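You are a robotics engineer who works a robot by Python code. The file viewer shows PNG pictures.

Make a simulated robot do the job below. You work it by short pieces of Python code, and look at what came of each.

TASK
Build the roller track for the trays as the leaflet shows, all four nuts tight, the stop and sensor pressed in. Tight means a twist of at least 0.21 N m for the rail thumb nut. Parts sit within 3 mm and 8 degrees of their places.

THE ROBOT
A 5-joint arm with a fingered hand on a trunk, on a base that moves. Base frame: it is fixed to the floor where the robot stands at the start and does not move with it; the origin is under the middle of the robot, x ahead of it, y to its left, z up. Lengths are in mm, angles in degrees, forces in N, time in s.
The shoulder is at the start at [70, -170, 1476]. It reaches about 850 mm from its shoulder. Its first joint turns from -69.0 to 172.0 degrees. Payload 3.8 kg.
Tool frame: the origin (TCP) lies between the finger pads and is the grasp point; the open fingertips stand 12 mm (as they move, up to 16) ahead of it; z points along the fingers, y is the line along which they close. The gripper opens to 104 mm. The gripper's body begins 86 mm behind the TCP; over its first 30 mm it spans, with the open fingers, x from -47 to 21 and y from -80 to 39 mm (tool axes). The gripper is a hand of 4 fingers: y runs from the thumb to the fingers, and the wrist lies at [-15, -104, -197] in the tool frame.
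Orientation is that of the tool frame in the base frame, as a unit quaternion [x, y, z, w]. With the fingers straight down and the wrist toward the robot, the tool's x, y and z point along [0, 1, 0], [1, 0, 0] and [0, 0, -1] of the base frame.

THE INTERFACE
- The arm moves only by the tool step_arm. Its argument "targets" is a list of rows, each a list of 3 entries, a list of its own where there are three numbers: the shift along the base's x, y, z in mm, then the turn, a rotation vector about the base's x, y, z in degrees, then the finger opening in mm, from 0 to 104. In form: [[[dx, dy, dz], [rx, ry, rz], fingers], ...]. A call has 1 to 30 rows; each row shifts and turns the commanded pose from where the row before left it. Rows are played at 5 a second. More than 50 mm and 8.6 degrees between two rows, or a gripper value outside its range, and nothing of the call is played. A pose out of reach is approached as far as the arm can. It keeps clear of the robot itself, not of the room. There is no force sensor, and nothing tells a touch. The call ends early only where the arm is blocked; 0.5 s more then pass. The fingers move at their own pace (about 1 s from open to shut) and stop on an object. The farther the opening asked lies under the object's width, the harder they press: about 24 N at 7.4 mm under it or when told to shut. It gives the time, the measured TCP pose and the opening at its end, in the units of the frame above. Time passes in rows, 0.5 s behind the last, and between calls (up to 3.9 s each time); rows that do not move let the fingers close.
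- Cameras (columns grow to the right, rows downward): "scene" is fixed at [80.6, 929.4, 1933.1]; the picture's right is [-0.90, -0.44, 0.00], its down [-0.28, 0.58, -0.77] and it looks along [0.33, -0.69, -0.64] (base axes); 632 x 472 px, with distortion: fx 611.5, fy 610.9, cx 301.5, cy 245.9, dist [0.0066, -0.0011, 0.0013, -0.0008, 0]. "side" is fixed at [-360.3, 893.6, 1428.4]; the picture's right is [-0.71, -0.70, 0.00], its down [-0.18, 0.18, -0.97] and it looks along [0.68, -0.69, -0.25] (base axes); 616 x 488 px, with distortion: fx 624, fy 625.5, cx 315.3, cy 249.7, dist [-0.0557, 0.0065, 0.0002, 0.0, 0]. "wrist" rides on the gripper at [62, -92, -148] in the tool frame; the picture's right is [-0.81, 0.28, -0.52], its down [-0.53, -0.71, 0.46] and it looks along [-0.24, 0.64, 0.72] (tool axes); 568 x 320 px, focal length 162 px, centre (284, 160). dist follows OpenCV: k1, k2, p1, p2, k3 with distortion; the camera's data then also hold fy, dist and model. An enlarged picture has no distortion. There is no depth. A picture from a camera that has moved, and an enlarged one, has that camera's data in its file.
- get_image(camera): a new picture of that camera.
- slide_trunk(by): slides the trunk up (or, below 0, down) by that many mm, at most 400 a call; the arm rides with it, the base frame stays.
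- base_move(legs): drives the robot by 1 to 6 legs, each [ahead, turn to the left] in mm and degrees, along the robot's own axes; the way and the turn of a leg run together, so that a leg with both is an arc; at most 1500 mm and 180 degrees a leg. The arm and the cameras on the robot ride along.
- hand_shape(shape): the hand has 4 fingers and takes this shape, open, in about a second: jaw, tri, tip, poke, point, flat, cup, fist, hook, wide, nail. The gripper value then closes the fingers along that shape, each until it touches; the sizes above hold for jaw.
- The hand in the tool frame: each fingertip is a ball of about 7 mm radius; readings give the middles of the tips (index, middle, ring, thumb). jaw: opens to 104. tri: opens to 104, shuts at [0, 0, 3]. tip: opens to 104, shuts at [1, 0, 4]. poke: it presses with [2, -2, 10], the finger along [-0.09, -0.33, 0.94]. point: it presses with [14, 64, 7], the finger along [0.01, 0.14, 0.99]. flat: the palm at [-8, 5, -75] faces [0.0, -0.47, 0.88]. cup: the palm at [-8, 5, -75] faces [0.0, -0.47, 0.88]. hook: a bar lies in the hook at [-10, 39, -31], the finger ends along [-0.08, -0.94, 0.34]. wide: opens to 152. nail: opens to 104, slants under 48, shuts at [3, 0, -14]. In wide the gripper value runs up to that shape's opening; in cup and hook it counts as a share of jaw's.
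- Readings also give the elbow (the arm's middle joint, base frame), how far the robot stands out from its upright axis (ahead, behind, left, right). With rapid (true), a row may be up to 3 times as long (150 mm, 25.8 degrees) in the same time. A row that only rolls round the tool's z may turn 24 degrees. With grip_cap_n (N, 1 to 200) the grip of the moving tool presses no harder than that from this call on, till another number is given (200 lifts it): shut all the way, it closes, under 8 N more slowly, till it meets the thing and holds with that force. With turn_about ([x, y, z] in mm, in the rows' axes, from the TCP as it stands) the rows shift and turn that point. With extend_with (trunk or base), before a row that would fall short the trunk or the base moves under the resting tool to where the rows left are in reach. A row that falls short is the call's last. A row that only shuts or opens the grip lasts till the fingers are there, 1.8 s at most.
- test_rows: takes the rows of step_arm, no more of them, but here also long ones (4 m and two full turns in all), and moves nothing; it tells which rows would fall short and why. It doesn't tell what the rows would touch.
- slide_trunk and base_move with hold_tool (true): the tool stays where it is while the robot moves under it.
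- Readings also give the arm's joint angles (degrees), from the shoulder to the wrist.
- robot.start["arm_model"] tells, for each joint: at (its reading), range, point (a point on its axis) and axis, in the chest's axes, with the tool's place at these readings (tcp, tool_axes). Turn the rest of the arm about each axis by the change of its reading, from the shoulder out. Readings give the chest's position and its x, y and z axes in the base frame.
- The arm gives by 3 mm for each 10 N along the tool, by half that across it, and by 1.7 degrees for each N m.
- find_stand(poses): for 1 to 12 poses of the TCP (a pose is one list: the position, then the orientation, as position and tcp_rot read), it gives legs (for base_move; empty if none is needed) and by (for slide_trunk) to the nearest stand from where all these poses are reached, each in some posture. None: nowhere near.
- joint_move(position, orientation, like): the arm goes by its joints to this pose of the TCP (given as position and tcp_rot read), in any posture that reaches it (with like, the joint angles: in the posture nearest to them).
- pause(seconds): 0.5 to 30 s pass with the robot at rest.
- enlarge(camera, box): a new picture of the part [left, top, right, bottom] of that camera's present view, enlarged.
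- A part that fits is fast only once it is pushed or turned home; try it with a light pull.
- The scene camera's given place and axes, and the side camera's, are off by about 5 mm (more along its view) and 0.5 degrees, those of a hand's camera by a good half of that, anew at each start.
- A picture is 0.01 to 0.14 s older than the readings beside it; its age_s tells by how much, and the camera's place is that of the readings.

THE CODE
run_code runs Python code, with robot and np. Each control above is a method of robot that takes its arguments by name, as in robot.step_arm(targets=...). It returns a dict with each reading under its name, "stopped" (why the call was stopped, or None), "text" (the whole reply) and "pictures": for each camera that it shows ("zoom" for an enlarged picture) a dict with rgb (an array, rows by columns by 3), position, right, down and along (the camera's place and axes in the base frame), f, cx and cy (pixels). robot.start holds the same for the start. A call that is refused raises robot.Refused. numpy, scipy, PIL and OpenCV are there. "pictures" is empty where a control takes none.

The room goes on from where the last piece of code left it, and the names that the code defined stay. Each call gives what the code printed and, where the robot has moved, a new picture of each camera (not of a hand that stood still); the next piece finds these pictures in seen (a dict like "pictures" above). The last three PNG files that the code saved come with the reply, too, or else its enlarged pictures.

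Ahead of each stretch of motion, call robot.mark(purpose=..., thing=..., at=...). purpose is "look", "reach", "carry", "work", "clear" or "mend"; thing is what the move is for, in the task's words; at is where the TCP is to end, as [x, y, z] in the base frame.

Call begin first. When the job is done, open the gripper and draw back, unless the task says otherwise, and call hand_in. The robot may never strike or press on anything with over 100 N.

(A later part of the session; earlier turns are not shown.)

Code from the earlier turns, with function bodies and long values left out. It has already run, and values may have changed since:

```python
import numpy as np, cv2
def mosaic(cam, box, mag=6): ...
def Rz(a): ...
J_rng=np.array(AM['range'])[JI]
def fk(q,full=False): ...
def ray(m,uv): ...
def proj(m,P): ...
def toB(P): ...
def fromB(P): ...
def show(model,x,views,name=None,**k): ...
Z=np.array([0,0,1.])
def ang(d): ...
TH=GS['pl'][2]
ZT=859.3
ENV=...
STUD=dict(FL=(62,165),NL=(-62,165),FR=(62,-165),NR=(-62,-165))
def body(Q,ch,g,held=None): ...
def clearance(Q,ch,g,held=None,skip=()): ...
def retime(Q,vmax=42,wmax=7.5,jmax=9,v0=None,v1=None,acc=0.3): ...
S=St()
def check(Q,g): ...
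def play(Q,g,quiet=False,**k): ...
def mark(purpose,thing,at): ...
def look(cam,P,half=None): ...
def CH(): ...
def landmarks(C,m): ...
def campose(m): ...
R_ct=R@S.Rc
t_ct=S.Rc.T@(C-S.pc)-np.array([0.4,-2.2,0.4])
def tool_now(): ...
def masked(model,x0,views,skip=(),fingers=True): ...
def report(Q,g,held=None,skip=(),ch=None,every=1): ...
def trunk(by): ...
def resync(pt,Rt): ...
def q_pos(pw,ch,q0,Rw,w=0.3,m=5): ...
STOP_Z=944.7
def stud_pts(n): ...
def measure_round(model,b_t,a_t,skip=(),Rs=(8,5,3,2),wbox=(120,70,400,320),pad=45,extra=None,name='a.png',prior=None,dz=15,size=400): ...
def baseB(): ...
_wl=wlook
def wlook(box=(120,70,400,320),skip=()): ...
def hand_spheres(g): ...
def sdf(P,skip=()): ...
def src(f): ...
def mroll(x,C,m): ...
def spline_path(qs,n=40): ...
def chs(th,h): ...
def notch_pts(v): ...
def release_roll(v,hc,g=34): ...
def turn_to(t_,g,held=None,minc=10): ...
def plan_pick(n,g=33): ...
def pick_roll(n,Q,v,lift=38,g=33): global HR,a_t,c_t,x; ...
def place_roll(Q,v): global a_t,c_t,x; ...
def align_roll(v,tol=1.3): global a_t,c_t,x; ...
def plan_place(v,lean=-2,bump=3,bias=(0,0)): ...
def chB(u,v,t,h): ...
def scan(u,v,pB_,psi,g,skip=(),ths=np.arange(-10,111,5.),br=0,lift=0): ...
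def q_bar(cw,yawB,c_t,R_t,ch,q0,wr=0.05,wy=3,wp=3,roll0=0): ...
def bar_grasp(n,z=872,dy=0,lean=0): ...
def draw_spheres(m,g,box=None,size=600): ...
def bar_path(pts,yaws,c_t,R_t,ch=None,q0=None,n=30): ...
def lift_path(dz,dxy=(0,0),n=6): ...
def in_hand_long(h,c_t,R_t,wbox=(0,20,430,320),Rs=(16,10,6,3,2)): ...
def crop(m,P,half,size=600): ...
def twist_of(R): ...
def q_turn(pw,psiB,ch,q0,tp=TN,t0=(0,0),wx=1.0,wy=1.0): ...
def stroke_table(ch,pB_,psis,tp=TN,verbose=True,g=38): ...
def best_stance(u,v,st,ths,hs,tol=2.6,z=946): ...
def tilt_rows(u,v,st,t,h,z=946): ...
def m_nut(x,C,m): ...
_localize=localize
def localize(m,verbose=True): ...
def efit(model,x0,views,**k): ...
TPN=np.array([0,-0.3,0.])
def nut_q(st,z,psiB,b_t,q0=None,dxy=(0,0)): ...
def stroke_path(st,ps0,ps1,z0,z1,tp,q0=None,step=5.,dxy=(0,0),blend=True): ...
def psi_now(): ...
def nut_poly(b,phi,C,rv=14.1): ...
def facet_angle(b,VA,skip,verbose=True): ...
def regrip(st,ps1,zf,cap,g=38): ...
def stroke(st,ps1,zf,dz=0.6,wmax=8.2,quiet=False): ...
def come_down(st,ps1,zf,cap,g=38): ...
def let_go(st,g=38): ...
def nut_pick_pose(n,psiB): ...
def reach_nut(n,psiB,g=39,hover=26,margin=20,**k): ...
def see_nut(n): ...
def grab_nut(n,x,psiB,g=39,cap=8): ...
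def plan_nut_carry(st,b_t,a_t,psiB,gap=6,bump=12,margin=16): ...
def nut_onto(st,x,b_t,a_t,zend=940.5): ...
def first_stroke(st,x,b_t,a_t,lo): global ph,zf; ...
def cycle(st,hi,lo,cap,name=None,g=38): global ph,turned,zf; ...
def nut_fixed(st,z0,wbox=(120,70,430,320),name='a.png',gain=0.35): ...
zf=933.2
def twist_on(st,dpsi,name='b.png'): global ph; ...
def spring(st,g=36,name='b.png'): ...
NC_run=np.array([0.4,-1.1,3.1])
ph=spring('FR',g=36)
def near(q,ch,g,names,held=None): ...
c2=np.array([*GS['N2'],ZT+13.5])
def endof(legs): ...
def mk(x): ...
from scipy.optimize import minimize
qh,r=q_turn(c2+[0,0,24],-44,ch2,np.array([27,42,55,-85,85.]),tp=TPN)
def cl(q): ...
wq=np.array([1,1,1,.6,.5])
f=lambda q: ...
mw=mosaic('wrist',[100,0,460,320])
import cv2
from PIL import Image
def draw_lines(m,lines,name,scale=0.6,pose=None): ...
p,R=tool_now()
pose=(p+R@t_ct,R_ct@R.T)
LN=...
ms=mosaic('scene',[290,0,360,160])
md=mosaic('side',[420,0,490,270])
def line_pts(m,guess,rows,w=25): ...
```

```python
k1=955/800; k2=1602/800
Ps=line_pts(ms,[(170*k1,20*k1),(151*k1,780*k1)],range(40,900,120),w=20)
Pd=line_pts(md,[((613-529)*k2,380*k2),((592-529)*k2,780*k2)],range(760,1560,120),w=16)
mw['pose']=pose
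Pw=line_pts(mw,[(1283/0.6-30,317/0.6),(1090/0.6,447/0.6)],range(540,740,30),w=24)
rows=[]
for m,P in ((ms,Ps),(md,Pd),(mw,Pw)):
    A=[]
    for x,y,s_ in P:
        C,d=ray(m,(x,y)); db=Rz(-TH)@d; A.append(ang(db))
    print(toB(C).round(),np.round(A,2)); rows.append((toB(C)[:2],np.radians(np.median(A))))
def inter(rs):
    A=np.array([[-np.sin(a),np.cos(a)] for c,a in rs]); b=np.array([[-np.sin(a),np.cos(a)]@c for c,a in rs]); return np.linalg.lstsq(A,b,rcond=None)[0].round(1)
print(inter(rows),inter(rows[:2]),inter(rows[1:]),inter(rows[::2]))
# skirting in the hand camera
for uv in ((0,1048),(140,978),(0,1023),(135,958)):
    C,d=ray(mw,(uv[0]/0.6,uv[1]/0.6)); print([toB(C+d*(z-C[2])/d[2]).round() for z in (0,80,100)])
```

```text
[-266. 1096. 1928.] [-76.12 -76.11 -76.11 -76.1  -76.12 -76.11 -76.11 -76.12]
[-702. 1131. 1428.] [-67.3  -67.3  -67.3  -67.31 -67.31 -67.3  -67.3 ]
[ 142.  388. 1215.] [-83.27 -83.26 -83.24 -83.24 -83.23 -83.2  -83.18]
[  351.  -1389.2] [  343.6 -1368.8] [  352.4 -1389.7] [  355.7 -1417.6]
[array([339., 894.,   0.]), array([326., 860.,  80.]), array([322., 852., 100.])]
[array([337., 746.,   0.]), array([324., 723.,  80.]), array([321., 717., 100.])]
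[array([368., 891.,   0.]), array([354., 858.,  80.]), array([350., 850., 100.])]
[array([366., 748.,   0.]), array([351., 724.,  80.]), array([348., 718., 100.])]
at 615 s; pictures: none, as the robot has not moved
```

```python
ENV['wall']=([396,0,1000],[45,1500,1000],0,0)
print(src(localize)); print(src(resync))
q_b,che_b=S.q.copy(),CH()
mw=wlook((200,100,440,320)); print(S.q-q_b,CH()[0]-che_b[0],baseB())
draw_lines(mw,LN,'a.png',pose=mw['pose'],scale=0.7)
dh=155; ch2=(CH()[0]-[0,0,dh],CH()[1]); print(clearance(S.q[None],ch2,38),[clearance(S.q[None],(CH()[0]-[0,0,d],CH()[1]),38)[:2] for d in (0,20,40,60,100)])
for ps in (-44,-48,-52):
    qg,r2=q_turn(c2,ps,ch2,qh,tp=TPN); print(ps,qg.round(),r2[4:].round(1),near(qg,ch2,37,('wall','shelf','bench')))
```

```text
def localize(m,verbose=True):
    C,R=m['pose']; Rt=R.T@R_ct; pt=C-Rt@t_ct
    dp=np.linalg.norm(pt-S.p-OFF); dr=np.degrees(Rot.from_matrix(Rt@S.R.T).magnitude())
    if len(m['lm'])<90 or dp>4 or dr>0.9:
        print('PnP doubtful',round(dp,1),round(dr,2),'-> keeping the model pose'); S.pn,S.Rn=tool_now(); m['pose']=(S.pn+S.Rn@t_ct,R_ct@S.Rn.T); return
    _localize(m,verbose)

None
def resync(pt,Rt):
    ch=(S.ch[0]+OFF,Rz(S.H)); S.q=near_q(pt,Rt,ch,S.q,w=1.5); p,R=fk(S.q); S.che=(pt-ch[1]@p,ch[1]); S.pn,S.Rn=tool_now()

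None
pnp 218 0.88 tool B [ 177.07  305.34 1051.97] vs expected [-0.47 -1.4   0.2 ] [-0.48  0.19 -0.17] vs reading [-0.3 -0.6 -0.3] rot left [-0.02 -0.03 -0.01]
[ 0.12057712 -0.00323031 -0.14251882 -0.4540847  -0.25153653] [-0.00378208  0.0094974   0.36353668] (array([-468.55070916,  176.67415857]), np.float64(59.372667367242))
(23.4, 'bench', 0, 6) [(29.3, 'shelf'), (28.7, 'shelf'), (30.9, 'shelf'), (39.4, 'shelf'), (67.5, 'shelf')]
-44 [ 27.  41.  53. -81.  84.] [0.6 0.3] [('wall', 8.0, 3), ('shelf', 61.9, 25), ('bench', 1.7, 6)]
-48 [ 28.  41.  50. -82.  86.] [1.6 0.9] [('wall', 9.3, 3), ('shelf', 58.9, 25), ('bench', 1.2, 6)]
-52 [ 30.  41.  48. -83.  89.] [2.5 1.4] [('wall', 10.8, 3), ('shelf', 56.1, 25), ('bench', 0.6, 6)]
at 615 s; pictures: a.png
```

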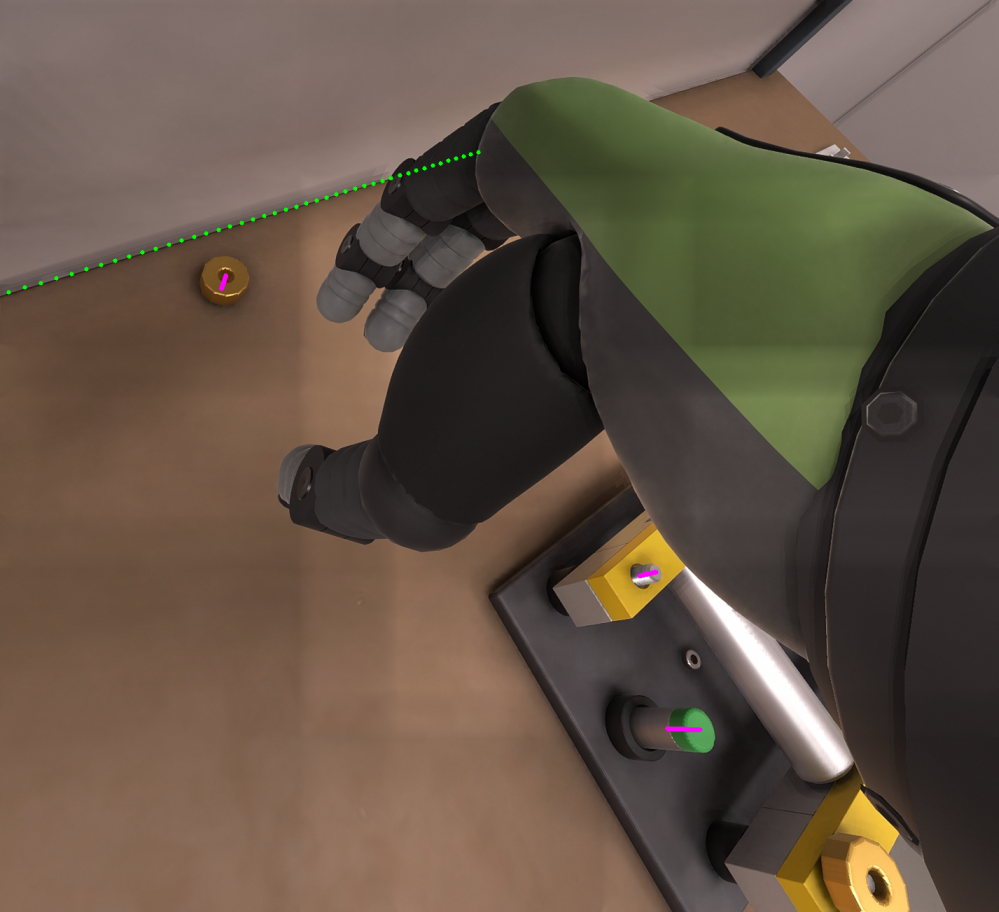

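```python
psiB=-46
trunk(-155)
print(CH()[0],S.ch[0],toB(tool_now()[0]))
qh,r=q_turn(c2+[0,0,25],psiB,CH(),qh,tp=TPN); print(qh.round(),r.round(1))
qv,r=q_turn(c2+Rz(TH)@np.array([-38,17,33]),psiB-1,CH(),qh,tp=TPN,t0=(-3,-1))
qv=S.q+(qh-S.q)*0.62; qv=q_pos(fromB([262,266,905]),CH(),qv,CH()[1]@fk(qv)[1],w=0.3)
Q=retime(spline_path([S.q,qv,qh]),vmax=28); report(Q,38); c=clearance(Q,CH(),38); t=check(Q,38); print(c,t)
assert c[0]>7.5 and t.startswith('every')
play(Q,38)
x,b_t,a_t=see_nut('N2')
```

```text
t 617.4 stop None | B [178.9 307.4 900.2] yawB -49.4 | meas-cmd [0.6 2.6 2.2] [-0.02  0.04 -0.01] | g 38.0 | q [   7.4   37.2   94.6 -101.3  108.7] dq [ 0.5 -0.1 -0.2 -0.2 -0.2] | chest [  39.9  -11.6 1325.3] H 69.32
[  38.89621792  -10.9905026  1324.29544239] [  39.9  -11.6 1325.3] [177.06543801 305.34150169 896.97498761]
[ 27.  42.  56. -87.  84.] [ 0.  0. -0. -0. -0. -0.]
   [177. 305. 897.] yaw -49 tilt 13 q [   7.   37.   95. -101.  109.] clear 23 bench 6
   [183. 302. 898.] yaw -49 tilt 13 q [   8.   38.   94. -101.  108.] clear 25 bench 6
   [197. 296. 900.] yaw -49 tilt 11 q [   9.   39.   91. -100.  106.] clear 27 bench 6
   [218. 286. 903.] yaw -49 tilt 9 q [ 11.  40.  86. -99. 102.] clear 31 bench 6
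   [243. 274. 905.] yaw -48 tilt 7 q [ 15.  41.  79. -97.  98.] clear 27 N2 0
   [269. 263. 904.] yaw -47 tilt 4 q [ 19.  42.  71. -93.  93.] clear 19 N2 0
   [287. 256. 901.] yaw -47 tilt 2 q [ 23.  42.  63. -90.  88.] clear 15 N2 6
   [297. 251. 899.] yaw -46 tilt 1 q [ 26.  42.  59. -88.  85.] clear 13 wall 3
   [301. 249. 898.] yaw -46 tilt 0 q [ 27.  42.  56. -87.  84.] clear 9 wall 3
(8.6, 'wall', 8, 3) every row is in reach
t 620.1 stop None | B [302.4 251.6 899. ] yawB -45.9 | meas-cmd [-0.1  3.   0.4] [0.14 0.05 0.06] | g 38.0 | q [ 27.5  42.2  56.  -86.6  84.2] dq [ 0.3 -0.1 -0.3  0.1 -0. ] | chest [  40.3  -11.5 1325.3] H 69.32
pnp 18 0.78 PnP doubtful 2.0 0.18 -> keeping the model pose
pnp 18 0.78 PnP doubtful 2.2 0.2 -> keeping the model pose
fit med 0.41 used [24, 42, 53] [24, 42, 53]
foot B [301.45 248.16 858.92] lean B [-1.07  1.19] in tool [-0.09  1.   38.88] [ 0.001 -0.027 -1.   ] change [-0.11  1.33  0.38]
at 620 s; pictures: scene, wrist, side, a.png
```

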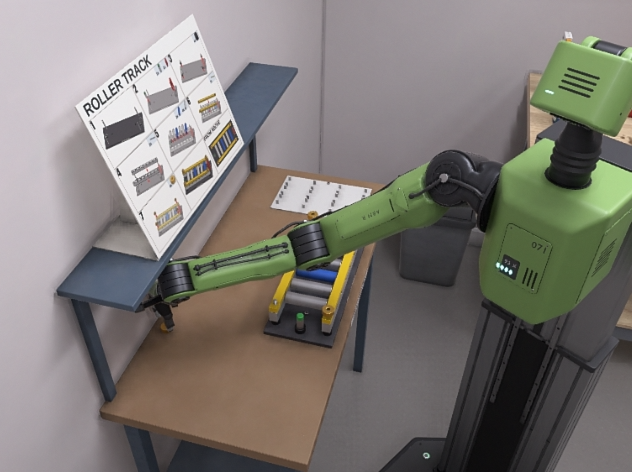

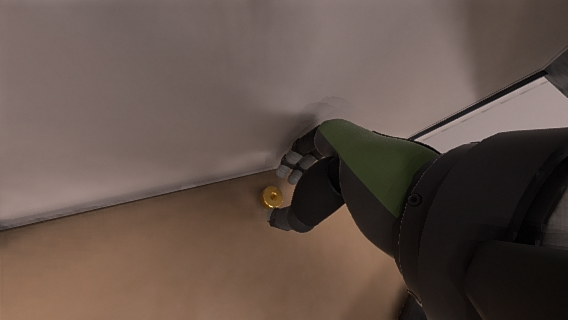

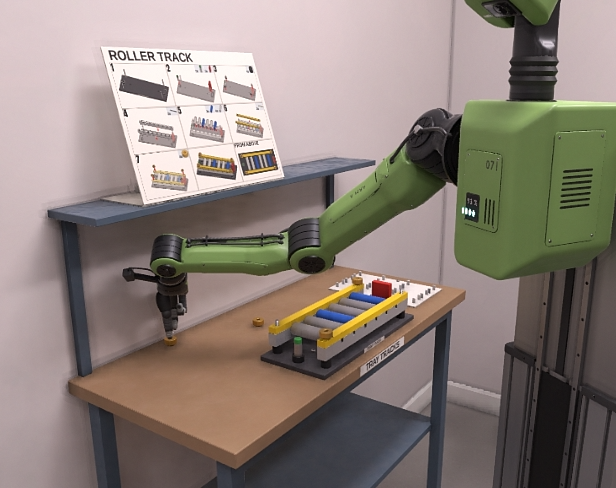

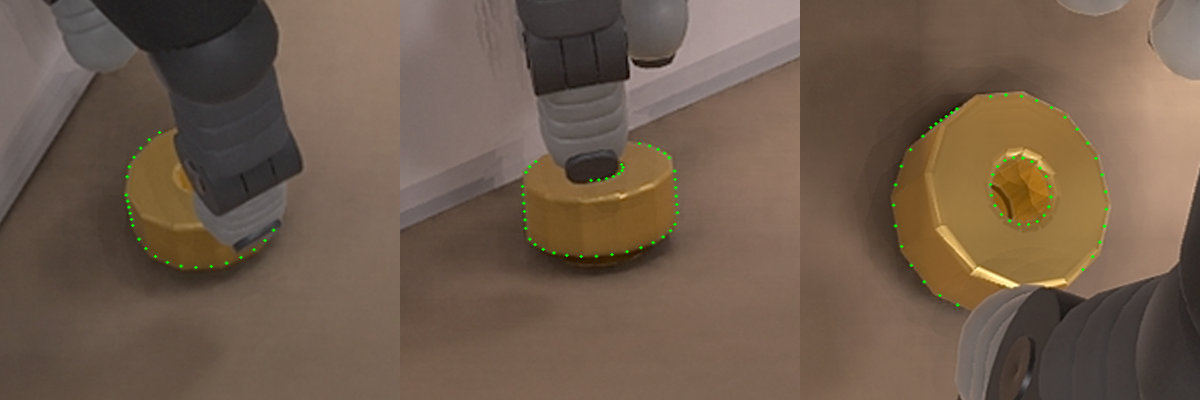

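```python
x[3:5]=0; x[2]=859.1
b_t,a_t=grab_nut('N2',x,psiB,g=38)
print(S.tips.tolist(),b_t,a_t)
x,b_t2,a_t2=measure_round(m_nut,b_t,a_t,dz=8,pad=60,wbox=(200,120,360,260))
held=np.array([[*(b_t+a_t*10+[i,j,0]),7.0] for i,j in ((7,0),(-7,0),(0,7),(0,-7))]+[[*(b_t+a_t*8),8]])
b,th=baseB(); tilt_rows(*b,STUD['FL'],th,1480)
```

```text
t 622.7 stop None | B [303.4 249.4 873.4] yawB -46.0 | meas-cmd [ 0.4  1.9 -0.3] [ 0.13  0.14 -0.06] | g 21.8 | q [ 27.8  41.1  51.2 -81.7  84.8] dq [ 0.3 -0.1 -0.2 -0.  -0.2] | chest [  40.2  -11.5 1325.2] H 69.32
tips [[9.0, 16.8, 4.3], [-7.9, 15.7, 3.9], [-25.8, -6.3, -55.9], [0.1, -21.6, 3.2]]
[[9.0, 16.8, 4.3], [-7.9, 15.7, 3.9], [-25.8, -6.3, -55.9], [0.1, -21.6, 3.2]] [-0.13997831 -1.2        13.79976662] [ 0.01061979 -0.01791357 -0.99978314]
Traceback (most recent call last):
  File "code86", line 6, in wlook
    try: return _wl(box,skip)
                ~~~^^^^^^^^^^
  File "code47", line 9, in wlook
    m=mosaic('wrist',list(box)); p,R=tool_now(); pnp(m,p+R@t_ct,R_ct@R.T,skip=skip)
                                                 ~~~^^^^^^^^^^^^^^^^^^^^^^^^^^^^^^^
  File "code47", line 6, in pnp
    C,R=pf(x,m); uv=pj(m,C,R,P); t=pj(m,C,R,P+Tg*0.1)-uv; t/=np.linalg.norm(t,axis=1)[:,None]+1e-12; off,w=find_edges(m,uv,np.c_[-t[:,1],t[:,0]],4)
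                                                                                                           ~~~~~~~~~~^^^^^^^^^^^^^^^^^^^^^^^^^^^^^^
  File "code16", line 25, in find_edges
    prof=prof+cv2.remap(g,xy[...,0],xy[...,1],cv2.INTER_LINEAR,borderMode=cv2.BORDER_REPLICATE)/3
              ~~~~~~~~~^^^^^^^^^^^^^^^^^^^^^^^^^^^^^^^^^^^^^^^^^^^^^^^^^^^^^^^^^^^^^^^^^^^^^^^^
cv2.error: OpenCV(4.12.0) /io/opencv/modules/imgproc/src/imgwarp.cpp:1703: error: (-215:Assertion failed) !_map1.empty() in function 'remap'
at 623 s; pictures: scene, wrist, side, 5161_zoom.png, 5162_zoom.png, 5163_zoom.png
```

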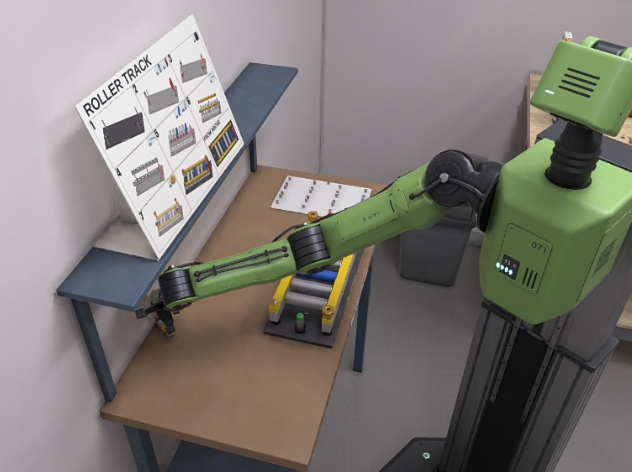

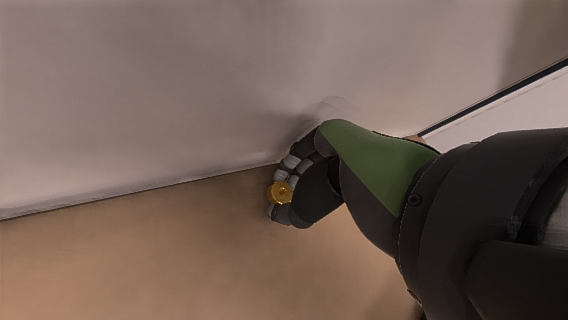

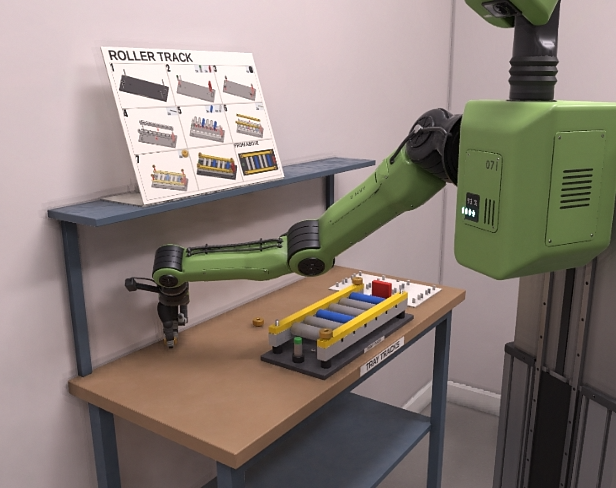

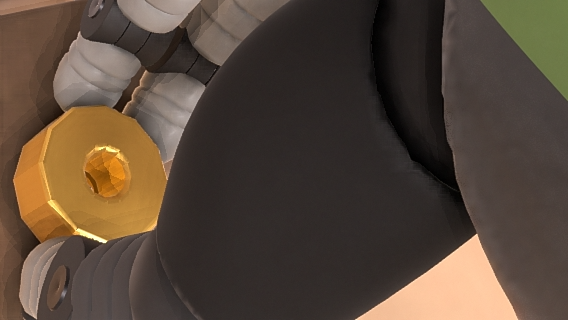

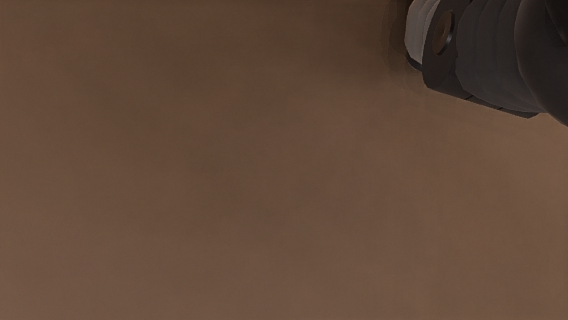

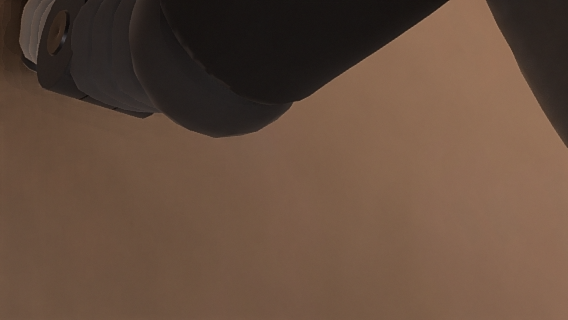

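```python
p,R=tool_now(); S.pn,S.Rn=p,R
mw=mosaic('wrist',[235,150,330,240]); mw['pose']=(p+R@t_ct,R_ct@R.T)
b=p+R@b_t; P=b+Z*8; VA=[look('scene',P),look('side',P),mw]
x0=np.array([*b,0,0]); mm=masked(m_nut,x0,VA,()); x=efit(mm,x0,VA,Rs=(8,5,3,2),prior=lambda x:(x-x0)/[3,3,3,4,4])
print(toB(x[:3]).round(2),x[3:5].round(1),(R.T@(x[:3]-p)).round(2))
show(mm,x,VA,'a.png',size=560,pad=70)
print(S.tips.tolist(),S.r['text'])
```

```text
fit med 0.34 used [14, 23, 38] [14, 23, 43]
[300.91 248.98 858.44] [-0.5  2. ] [ 0.04 -1.01 14.48]
[[9.0, 16.8, 4.3], [-7.9, 15.7, 3.9], [-25.8, -6.3, -55.9], [0.1, -21.6, 3.2]] clock: 622.7
position: [786.8, 193.6, 873.4]
tcp_rot: [0.891, 0.453, 0.0, -0.012]
grip_width: 21.8
shape: tri
fingertips: [[9.0, 16.8, 4.3], [-7.9, 15.7, 3.9], [-25.8, -6.3, -55.9], [0.1, -21.6, 3.2]]
joint angles: [27.8, 41.1, 0.0, 51.2, 0.0, -81.7, 84.8]
elbow: [484.5, 51.5, 1112.9]
joints allow a turn about the tool's z of: [0.0, 0.0]
trunk travel left (down, up): [-777.0, 163.0]
robot x, y, heading: [42.0, -10.7, 69.1]
stands out: [560.0, 272.0, 309.0, 680.0]
chest position: [40.2, -11.5, 1325.2]
chest axes: [[0.3532, 0.9355, 0.0], [-0.9355, 0.3532, 0.0002], [0.0002, 0.0, 1.0]]
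at 623 s; pictures: a.png
```

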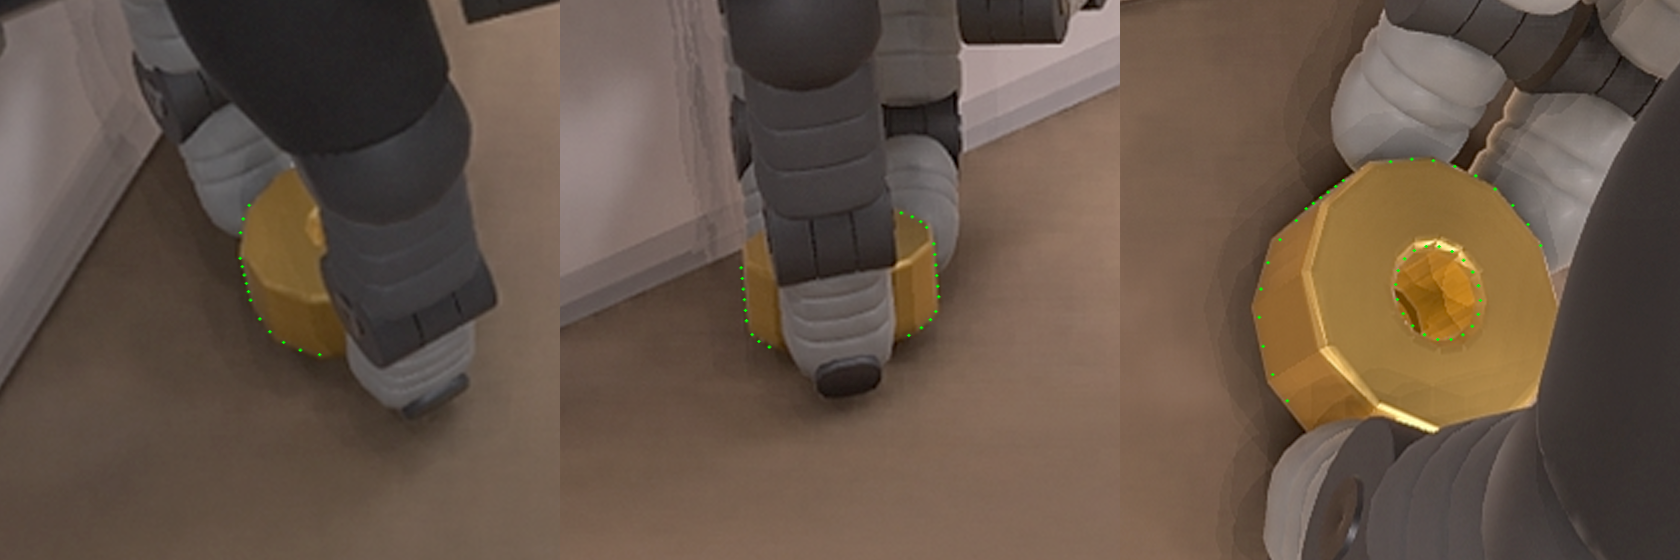

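```python
b_t=np.array([0.04,-1.0,14.1]); st='FL'
held=np.array([[*(b_t+a_t*10+[i,j,0]),7.0] for i,j in ((7,0),(-7,0),(0,7),(0,-7))]+[[*(b_t+a_t*8),8]])
b,th=baseB(); tilt_rows(*b,STUD['FL'],th,1480)
chH=(CH()[0]+[0,0,155],CH()[1]); psS=58
o=stroke_table(chH,[*STUD[st],STOP_Z+16],np.arange(psS-130,psS+1,10.),verbose=True,g=36); q1,r=q_turn(fromB([*STUD[st],STOP_Z+6]),psS,chH,o[-1][0],tp=b_t); print('end',q1.round(),r.round(2))
CS=[(CH()[0]+[0,0,d],CH()[1]) for d in (0,40,80,110,135,155)]
def cl(q):
    out=[]
    for c_ in CS:
        P,rr=body(q[None],c_,24,held); d,i,nm=sdf(P,()); out.append((d-rr).min())
    return np.array(out)
def tiltq(q): return np.degrees(np.arccos(-fk(q)[1][2,2]))
f=lambda q:np.linalg.norm((q-S.q)*wq)+np.linalg.norm((q-q1)*wq)+0.5*tiltq(q)+0.1*(CH()[0][2]+fk(q)[0][2])
for x0 in ([7,37,95,-101,109.],[-10,45,95,-80,90.]):
    s=minimize(f,np.array(x0),method='SLSQP',bounds=[(a+5,b-5) for a,b in J_rng],constraints=[{'type':'ineq','fun':lambda q:cl(q)-[24,30,35,35,35,35]}],options={'eps':0.05,'maxiter':80})
    qm=s.x; print(qm.round(1),cl(qm).round(),s.fun); report(qm[None],24,held)
```

```text
th59.372667367242 h1480 psi -67.. -4.3/+1.3 -2.9/+0.7 -1.8/+0.3 -1.0/+0.1 -0.5/+0.0 -0.1/+0.0 +0.2/-0.0 +0.5/-0.0 +0.9/-0.1 +1.3/-0.2 +1.5/-0.1 +1.2/+0.0 +0.2/+0.0 -2.0/-0.9 -4.5/-3.9 -6.1/-9.2
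  psi -72.0 q [ -11.   34.   98. -114.  130.] tilt [-6.3  2.2] X (32.2, 'rP120', 0, 6)
  psi -62.0 q [ -15.   36.  102. -109.  124.] tilt [-4.7  1.2] ok (33.2, 'railF', 0, 12)
  psi -52.0 q [ -19.   37.  105. -103.  119.] tilt [-3.4  0.7] ok (33.8, 'railF', 0, 12)
  psi -42.0 q [-23.  40. 108. -96. 114.] tilt [-2.6  0.3] ok (34.6, 'railF', 0, 12)
  psi -32.0 q [-28.  42. 110. -89. 109.] tilt [-2.   0.2] ok (35.4, 'railF', 0, 12)
  psi -22.0 q [-32.  45. 111. -81. 106.] tilt [-1.5  0.1] ok (35.9, 'railF', 0, 6)
  psi -12.0 q [-37.  49. 112. -73. 102.] tilt [-1.1  0.1] ok (36.5, 'railF', 0, 6)
  psi -2.0 q [-41.  53. 112. -64. 100.] tilt [-0.6  0.1] ok (36.9, 'railF', 0, 12)
  psi 8.0 q [-45.  57. 111. -55.  97.] tilt [ 0.2 -0. ] ok (36.3, 'railF', 0, 0)
  psi 18.0 q [-48.  61. 110. -46.  94.] tilt [ 1.2 -0.3] ok (35.0, 'railF', 0, 0)
  psi 28.0 q [-51.  65. 108. -38.  90.] tilt [ 2.3 -0.6] ok (33.8, 'railF', 0, 0)
  psi 38.0 q [-54.  69. 106. -29.  86.] tilt [ 3.3 -0.8] ok (33.0, 'railF', 0, 0)
  psi 48.0 q [-55.  72. 103. -20.  81.] tilt [ 3.9 -0.4] ok (32.9, 'railF', 0, 0)
  psi 58.0 q [-56.  73. 100. -10.  75.] tilt [3.3 0.5] ok (33.5, 'rP120', 0, 12)
end [-56.  73. 100. -10.  75.] [ 0.01  0.03 -0.04  0.02  3.25  0.42]
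[-39.   75.8 100.7 -15.6  78.6] [24. 64. 75. 64. 50. 35.] 212.27854282422658
   [151. 288. 898.] yaw 54 tilt 13 q [-39.  76. 101. -16.  79.] clear 24 bench 12
[-39.   75.8 100.7 -15.6  78.6] [24. 64. 75. 64. 50. 35.] 212.27854191978736
   [151. 288. 898.] yaw 54 tilt 13 q [-39.  76. 101. -16.  79.] clear 24 bench 12
at 623 s; pictures: none, as the robot has not moved
```

```python
psS=60
q1,r=q_turn(fromB([*STUD[st],STOP_Z+6]),psS,chH,q1,tp=b_t); print(q1.round(),r.round(1))
Ql=lift_path(12,dxy=(Rz(TH)@[-5,0,0])[:2],n=2)
Q=retime(spline_path([S.q,Ql[-1],qm]),vmax=30); report(Q,24,held); print(clearance(Q[2:],CH(),24,held))
Qo=retime(opt_path2(S.q,qm,CH(),24,held=held,up0=12,margin=18,wt=0.1,bump=0,wl=1.0),vmax=30); report(Qo,24,held); print(clearance(Qo[2:],CH(),24,held))
```

```text
[-56.  73.  99.  -8.  73.] [ 0.   0.  -0.   0.   2.9  0.6]
   [302. 248. 873.] yaw -46 tilt 1 q [ 28.  41.  51. -82.  85.] clear 0 bench 29
   [299. 248. 879.] yaw -46 tilt 1 q [ 27.  41.  54. -84.  85.] clear 6 bench 29
   [293. 247. 893.] yaw -46 tilt 1 q [ 25.  42.  59. -88.  86.] clear 20 bench 29
   [285. 244. 913.] yaw -46 tilt 3 q [ 22.  43.  66. -93.  86.] clear 29 wall 3
   [278. 235. 933.] yaw -43 tilt 6 q [ 17.  46.  75. -96.  87.] clear 23 shelf 24
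   [277. 227. 947.] yaw -37 tilt 11 q [ 11.  49.  83. -94.  87.] clear 27 shelf 24
   [279. 223. 954.] yaw -31 tilt 15 q [  6.  52.  87. -90.  86.] clear 37 wall 1
   [282. 223. 958.] yaw -24 tilt 17 q [  1.  54.  90. -85.  86.] clear 34 wall 1
   [283. 226. 958.] yaw -17 tilt 20 q [ -3.  56.  93. -79.  85.] clear 33 wall 1
   [283. 232. 957.] yaw -9 tilt 21 q [ -8.  59.  94. -73.  84.] clear 35 wall 1
   [279. 240. 955.] yaw -1 tilt 22 q [-12.  61.  96. -67.  84.] clear 40 wall 1
   [273. 248. 950.] yaw 6 tilt 22 q [-15.  63.  97. -60.  83.] clear 46 wall 7
   [263. 257. 944.] yaw 14 tilt 22 q [-19.  65.  98. -53.  82.] clear 55 wall 7
   [251. 265. 937.] yaw 22 tilt 21 q [-23.  67.  99. -47.  82.] clear 61 bench 12
   [235. 273. 929.] yaw 29 tilt 20 q [-26.  69.  99. -40.  81.] clear 53 bench 12
   [216. 279. 921.] yaw 36 tilt 19 q [-30.  71. 100. -33.  80.] clear 45 bench 12
   [194. 284. 912.] yaw 43 tilt 17 q [-33.  73. 100. -27.  80.] clear 37 bench 12
   [173. 287. 905.] yaw 49 tilt 15 q [-36.  74. 100. -21.  79.] clear 30 bench 12
   [158. 288. 900.] yaw 52 tilt 14 q [-38.  75. 101. -17.  79.] clear 26 bench 12
   [151. 288. 898.] yaw 54 tilt 13 q [-39.  76. 101. -16.  79.] clear 24 bench 12
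(19.7, 'bench', 0, 29)
   [302. 248. 873.] yaw -46 tilt 1 q [ 28.  41.  51. -82.  85.] clear 0 bench 29
   [301. 248. 875.] yaw -45 tilt 1 q [ 26.  41.  54. -82.  85.] clear 2 bench 29
   [299. 249. 880.] yaw -41 tilt 2 q [ 23.  42.  58. -82.  84.] clear 6 bench 29
   [293. 252. 886.] yaw -36 tilt 4 q [ 18.  43.  65. -82.  83.] clear 12 bench 29
   [283. 255. 890.] yaw -30 tilt 7 q [ 13.  44.  73. -80.  82.] clear 17 bench 29
   [272. 258. 892.] yaw -23 tilt 9 q [  7.  45.  80. -78.  81.] clear 18 bench 29
   [261. 261. 893.] yaw -16 tilt 11 q [  1.  47.  86. -74.  80.] clear 19 bench 29
   [249. 264. 893.] yaw -9 tilt 13 q [ -4.  49.  90. -70.  79.] clear 19 bench 12
   [238. 267. 894.] yaw -1 tilt 15 q [ -9.  51.  94. -65.  79.] clear 19 bench 12
   [227. 270. 894.] yaw 6 tilt 16 q [-14.  53.  97. -59.  79.] clear 19 bench 12
   [217. 272. 894.] yaw 13 tilt 17 q [-18.  56.  99. -53.  79.] clear 19 bench 12
   [206. 275. 895.] yaw 21 tilt 17 q [-23.  59. 100. -47.  79.] clear 20 bench 12
   [195. 278. 895.] yaw 28 tilt 17 q [-27.  62. 101. -40.  79.] clear 20 bench 12
   [184. 281. 896.] yaw 35 tilt 16 q [-30.  66. 101. -33.  79.] clear 21 bench 12
   [173. 283. 896.] yaw 43 tilt 15 q [-34.  70. 101. -27.  79.] clear 22 bench 12
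   [163. 286. 897.] yaw 49 tilt 14 q [-37.  73. 101. -21.  79.] clear 23 bench 12
   [155. 287. 898.] yaw 52 tilt 13 q [-38.  75. 101. -17.  79.] clear 24 bench 12
   [151. 288. 898.] yaw 54 tilt 13 q [-39.  76. 101. -16.  79.] clear 24 bench 12
(6.3, 'bench', 0, 29)
at 623 s; pictures: none, as the robot has not moved
```

```python
cw=[near(q,CH(),24,('wall','shelf'),held) for q in Qo]; print([(c[0][1],c[1][1]) for c in cw]); t=check(Qo,0); print(t)
assert min(c[0][1] for c in cw)>8 and min(c[1][1] for c in cw)>30 and t.startswith('every')
mark('carry','rail thumb nut',fromB([*STUD[st],STOP_Z+20]))
play(Qo,0)
print([clearance(S.q[None],(CH()[0]+[0,0,d],CH()[1]),24,held)[:2] for d in (0,50,100,130,155)])
```

```text
[(10.7, 60.1), (11.2, 60.8), (13.4, 63.1), (19.6, 62.7), (29.9, 68.5), (41.9, 80.0), (54.1, 93.5), (66.2, 106.8), (78.5, 118.5), (89.1, 127.7), (99.6, 134.0), (110.2, 137.3), (121.3, 137.6), (132.8, 134.6), (145.2, 127.0), (156.5, 119.6), (164.1, 114.2), (167.1, 111.7)]
every row is in reach
t 626.7 stop None | B [152.4 289.2 900.3] yawB 54.1 | meas-cmd [-0.4  1.7  1.3] [-0.02  0.07 -0.04] | g 20.3 | q [-39.1  76.2 101.  -15.9  79.2] dq [-0.1  0.4  0.3 -0.3  0.6] | chest [  40.2  -11.7 1325.4] H 69.32
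[(24.0, 'bench'), (74.0, 'bench'), (69.1, 'shelf'), (53.7, 'shelf'), (35.0, 'shelf')]
at 627 s; pictures: scene, wrist, side
```

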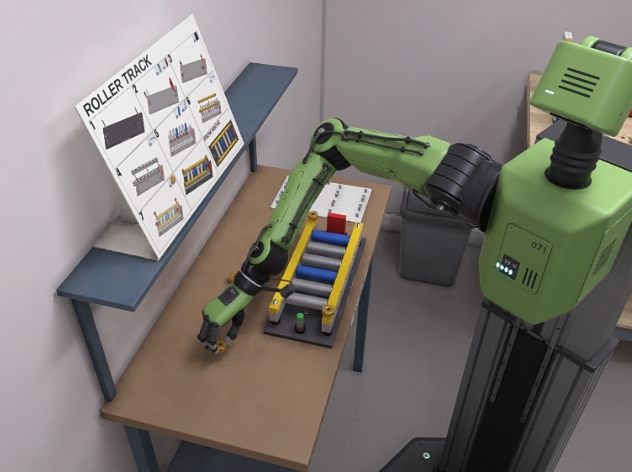

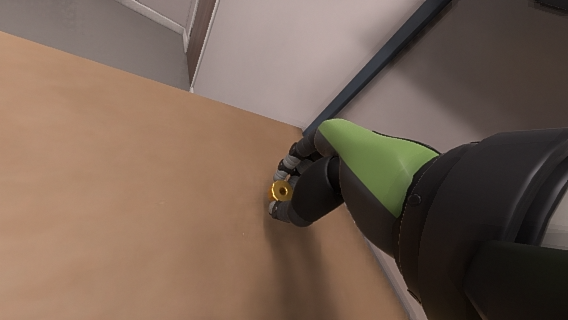

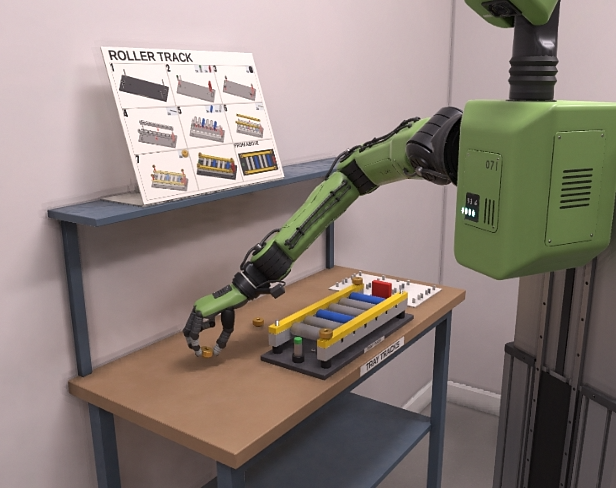

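```python
trunk(155)
q1,r=q_turn(fromB([*STUD[st],STOP_Z+7]),psS,CH(),q1,tp=b_t); print(q1.round(),r.round(1))
qv=q_pos(tool_now()[0]*0.2+0.8*(CH()[0]+CH()[1]@fk(q1)[0])+[0,0,8],CH(),q1,CH()[1]@fk(S.q*0.2+q1*0.8)[1],w=0.3)
Q=retime(spline_path([S.q,qv,q1]),vmax=30); report(Q,24,held); c=clearance(Q[:-2],CH(),24,held); t=check(Q,0); print(c,t)
assert c[0]>6 and t.startswith('every')
play(Q,0)
x,b_t,a_t=measure_round(m_nut,b_t,a_t,dz=5,pad=70,extra=stud_pts(st),wbox=(120,70,430,320))
```

```text
t 629.0 stop None | B [ 154.4  289.2 1054. ] yawB 54.0 | meas-cmd [0.6 1.6 2.2] [-0.01  0.06 -0.15] | g 20.6 | q [-39.1  76.3 100.9 -15.8  79.2] dq [-0.1  0.5  0.2 -0.2  0.6] | chest [  41.4  -11.2 1478.5] H 69.32
[-57.  74.  99.  -8.  74.] [ 0.   0.  -0.   0.   3.3  0.6]
   [ 151.  288. 1053.] yaw 54 tilt 13 q [-39.  76. 101. -16.  79.] clear 35 shelf 20
   [ 148.  282. 1050.] yaw 54 tilt 11 q [-41.  77. 101. -16.  80.] clear 38 shelf 20
   [ 140.  271. 1045.] yaw 55 tilt 8 q [-44.  81. 102. -17.  83.] clear 45 shelf 20
   [ 127.  255. 1035.] yaw 55 tilt 4 q [-49.  85. 103. -18.  87.] clear 58 shelf 20
   [ 110.  236. 1022.] yaw 56 tilt 3 q [-55.  89. 104. -18.  90.] clear 75 shelf 22
   [  95.  216. 1008.] yaw 57 tilt 5 q [-58.  90. 104. -17.  90.] clear 65 FL 12
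   [ 83. 195. 994.] yaw 58 tilt 6 q [-59.  86. 103. -15.  86.] clear 42 FL 12
   [ 74. 179. 980.] yaw 59 tilt 5 q [-58.  81. 101. -12.  80.] clear 24 FL 29
   [ 67. 170. 970.] yaw 60 tilt 4 q [-57.  76. 100.  -9.  76.] clear 11 FL 29
   [ 63. 166. 966.] yaw 60 tilt 3 q [-57.  74.  99.  -8.  74.] clear 7 FL 29
(23.6, 'FL', 7, 29) every row is in reach
t 631.4 stop None | B [ 67.2 167.4 967.6] yawB 59.9 | meas-cmd [1.9 1.5 2.5] [-0.02 -0.27 -0.13] | g 20.8 | q [-56.5  74.5  99.4  -8.8  74.3] dq [ 0.   0.4  0.3 -0.6  0.4] | chest [  41.1  -11.2 1478.9] H 69.32
pnp 229 0.76 tool B [ 63.25 168.24 966.19] vs expected [0.17 1.74 0.52] [-0.22 -0.25 -0.07] vs reading [-2.3  1.2 -1.1] rot left [-0.13  0.08  0.02]
fit med 0.37 used [44, 45, 44] [44, 47, 44]
foot B [ 62.72 166.21 953.27] lean B [-1.01  4.52] in tool [-0.62 -1.28 13.02] [ 0.059  0.003 -0.998] change [-0.66 -0.28 -1.08]
at 631 s; pictures: scene, wrist, side, a.png
```

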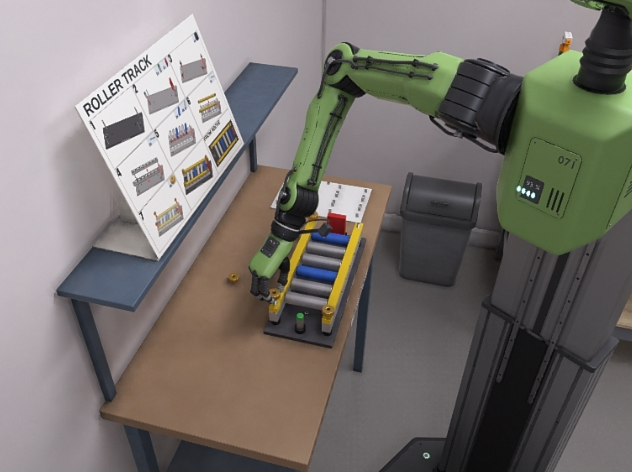

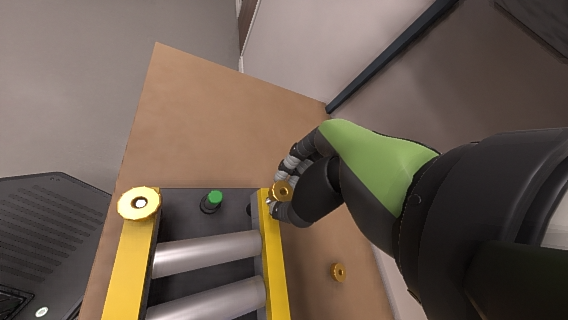

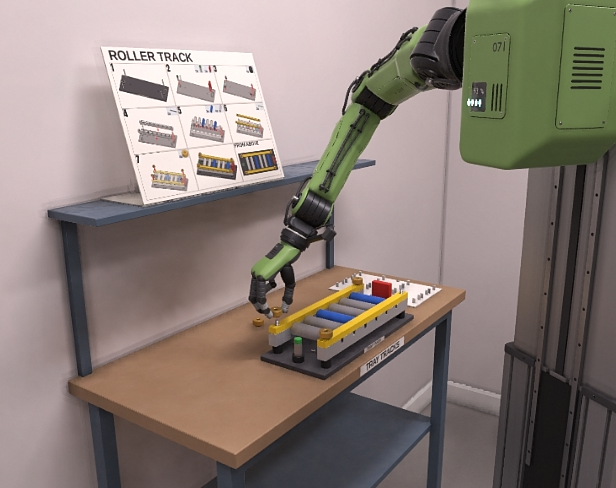

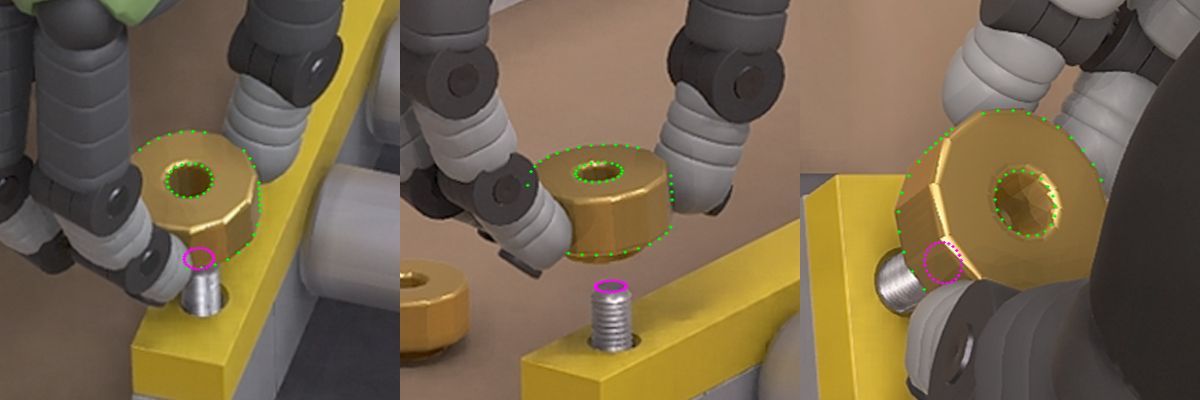

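```python
for ps in (52,56,60,64,68,72):
    out=[]
    for z in (946,943,940.5,937):
        q=nut_q(st,z,ps,b_t); a=CH()[1]@fk(q)[1]@a_t; out.append(round(float(np.degrees(np.arccos(a[2]))),1))
    print(ps,out,q.round())
```

```text
52 [4.1, 3.8, 3.5, 3.4] [-52.  65.  99. -14.  71.]
56 [3.8, 3.5, 3.4, 3.4] [-52.  66.  98. -10.  68.]
60 [3.4, 3.3, 3.5, 3.8] [-52.  66.  97.  -6.  65.]
64 [3.3, 3.6, 4.0, 4.6] [-52.  66.  95.  -3.  62.]
68 [3.8, 4.4, 5.0, 5.8] [-52.  66.  94.   0.  58.]
72 [4.9, 5.7, 6.4, 7.4] [-52.  65.  93.   3.  54.]
at 631 s; pictures: none, as the robot has not moved
```

```python
ok,x,b_t,a_t=nut_onto(st,x,b_t,a_t)
```

```text
t 633.0 stop None | B [ 63.8 164.8 954.9] yawB 60.0 | meas-cmd [ 0.4 -2.4  1.2] [-0.05  0.4   0.12] | g 20.8 | q [-53.3  67.8  96.8  -6.1  67.5] dq [-0.3  0.4 -0.5  0.8  0.5] | chest [  41.2  -11.  1478.9] H 69.32
pnp 218 0.78 tool B [ 61.24 165.68 953.64] vs expected [-0.84 -0.71  0.12] [-0.07  0.43  0.16] vs reading [-0.9  1.4 -1. ] rot left [-0.06  0.05  0.02]
fit med 0.37 used [45, 50, 43] [45, 51, 43]
foot B [ 61.35 164.47 940.63] lean B [-2.64  1.9 ] in tool [-0.77 -0.99 13.01] [ 0.062  0.006 -0.998] change [-0.15  0.29 -0.01]
[[8.3, 17.8, 4.7], [-9.7, 16.1, 4.4], [-25.0, -4.5, -65.4], [-1.4, -18.5, 2.5]]
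on stud True
at 633 s; pictures: scene, wrist, side, a.png
```

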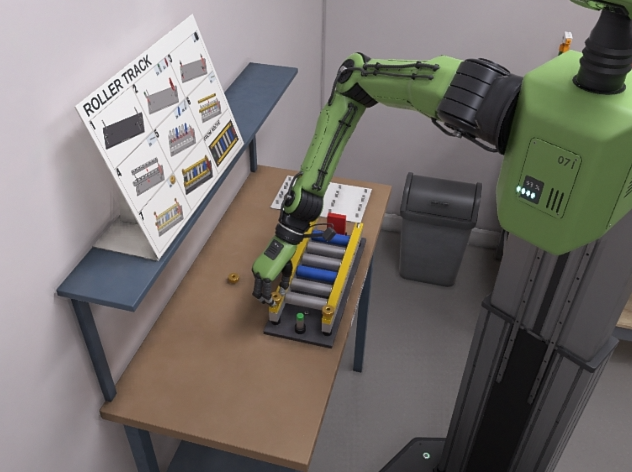

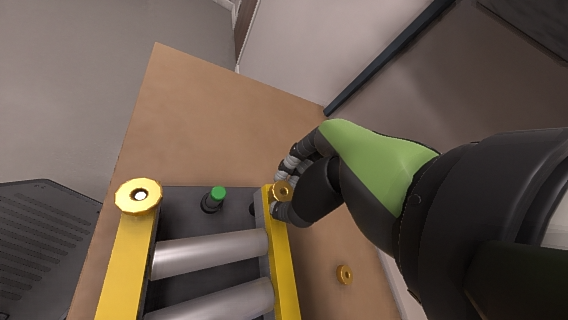

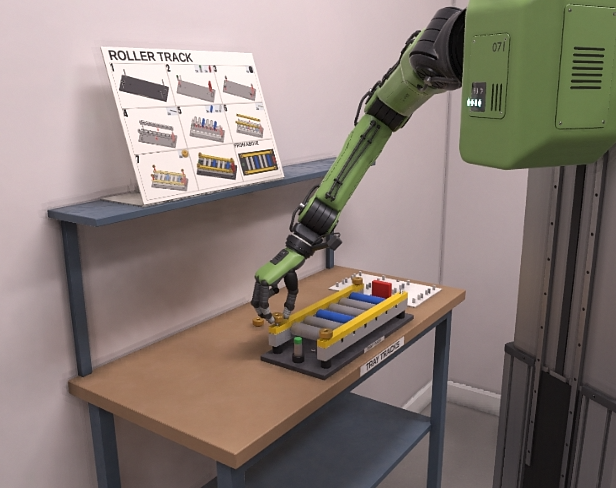

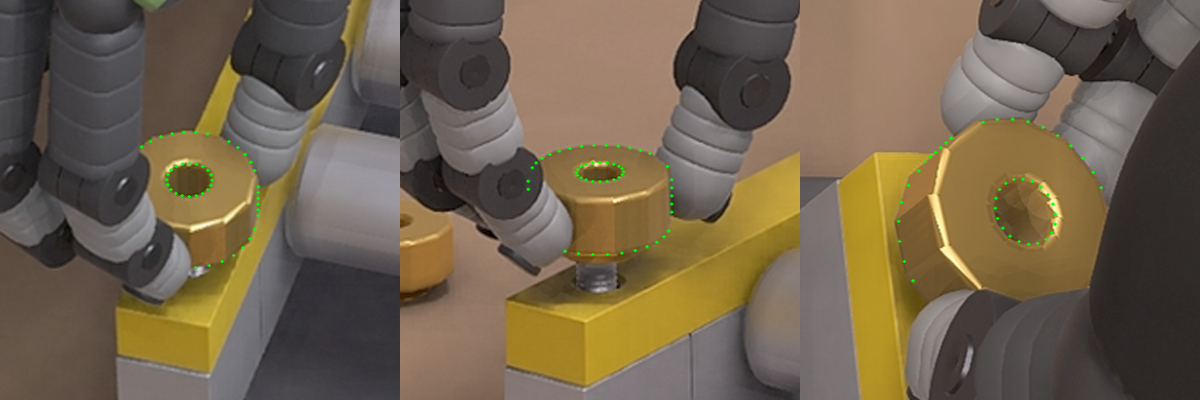

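```python
hi,lo=63,-71
NC=NC_run.copy()
o=stroke_table(CH(),[*STUD[st],945],np.array([lo,-60,-40,-20,0,20,40,55,hi]),tp=NC,g=36)
first_stroke(st,x,b_t,a_t,lo); turned=120; print(zf,ph)
```

```text
psi -71 q [ -11.   33.   95. -110.  130.] tilt [-5.   1.8] ok (16.8, 'railF', 0, 12)
  psi -60 q [ -16.   35.   99. -105.  123.] tilt [-3.2  0.8] ok (17.3, 'railF', 0, 12)
  psi -40 q [-24.  39. 105. -92. 112.] tilt [-1.1  0.1] ok (18.1, 'railF', 0, 6)
  psi -20 q [-32.  44. 108. -77. 103.] tilt [-0.2  0. ] ok (19.8, 'railF', 0, 6)
  psi 0 q [-39.  50. 109. -61.  95.] tilt [ 0.4 -0. ] ok (22.0, 'railF', 0, 0)
  psi 20 q [-46.  57. 106. -43.  88.] tilt [ 1.1 -0.1] ok (19.4, 'railF', 0, 0)
  psi 40 q [-50.  63. 102. -25.  78.] tilt [ 1.3 -0. ] ok (17.9, 'railF', 0, 0)
  psi 55 q [-52.  65.  98. -11.  68.] tilt [-0.3 -0.1] ok (18.4, 'railF', 0, 12)
  psi 63 q [-52.  65.  95.  -3.  62.] tilt [-2.1 -0.9] ok (16.9, 'rP120', 0, 12)
t 637.4 stop None | B [ 64.8 165.5 949.5] yawB -71.1 | meas-cmd [1.1 0.5 0.3] [-0.03  0.07 -0.07] | g 20.4 | q [ -10.9   33.    95.  -110.6  129.6] dq [ 0.2 -0.  -0.2  0.  -0.1] | chest [  40.9  -11.  1478.9] H 69.31
pnp 239 0.66 tool B [ 61.92 164.62 949.5 ] vs expected [-0.35  0.03  0.51] [-0.25  0.27  0.69] vs reading [-1.  -0.3  0.3] rot left [-0.06 -0.07  0.02]
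facet 21.2 per view [21.7 20.6 21. ] [89. 40. 84.]
nut foot [ 62.1  164.6  936.49] in tool [-0.15 -1.07 12.96] tips [[8.5, 16.1, 3.8], [-9.7, 16.1, 4.4], [0.3, -19.1, 2.6]]
936.4941940526219 21.220562493610423
at 637 s; pictures: scene, wrist, side, b.png
```

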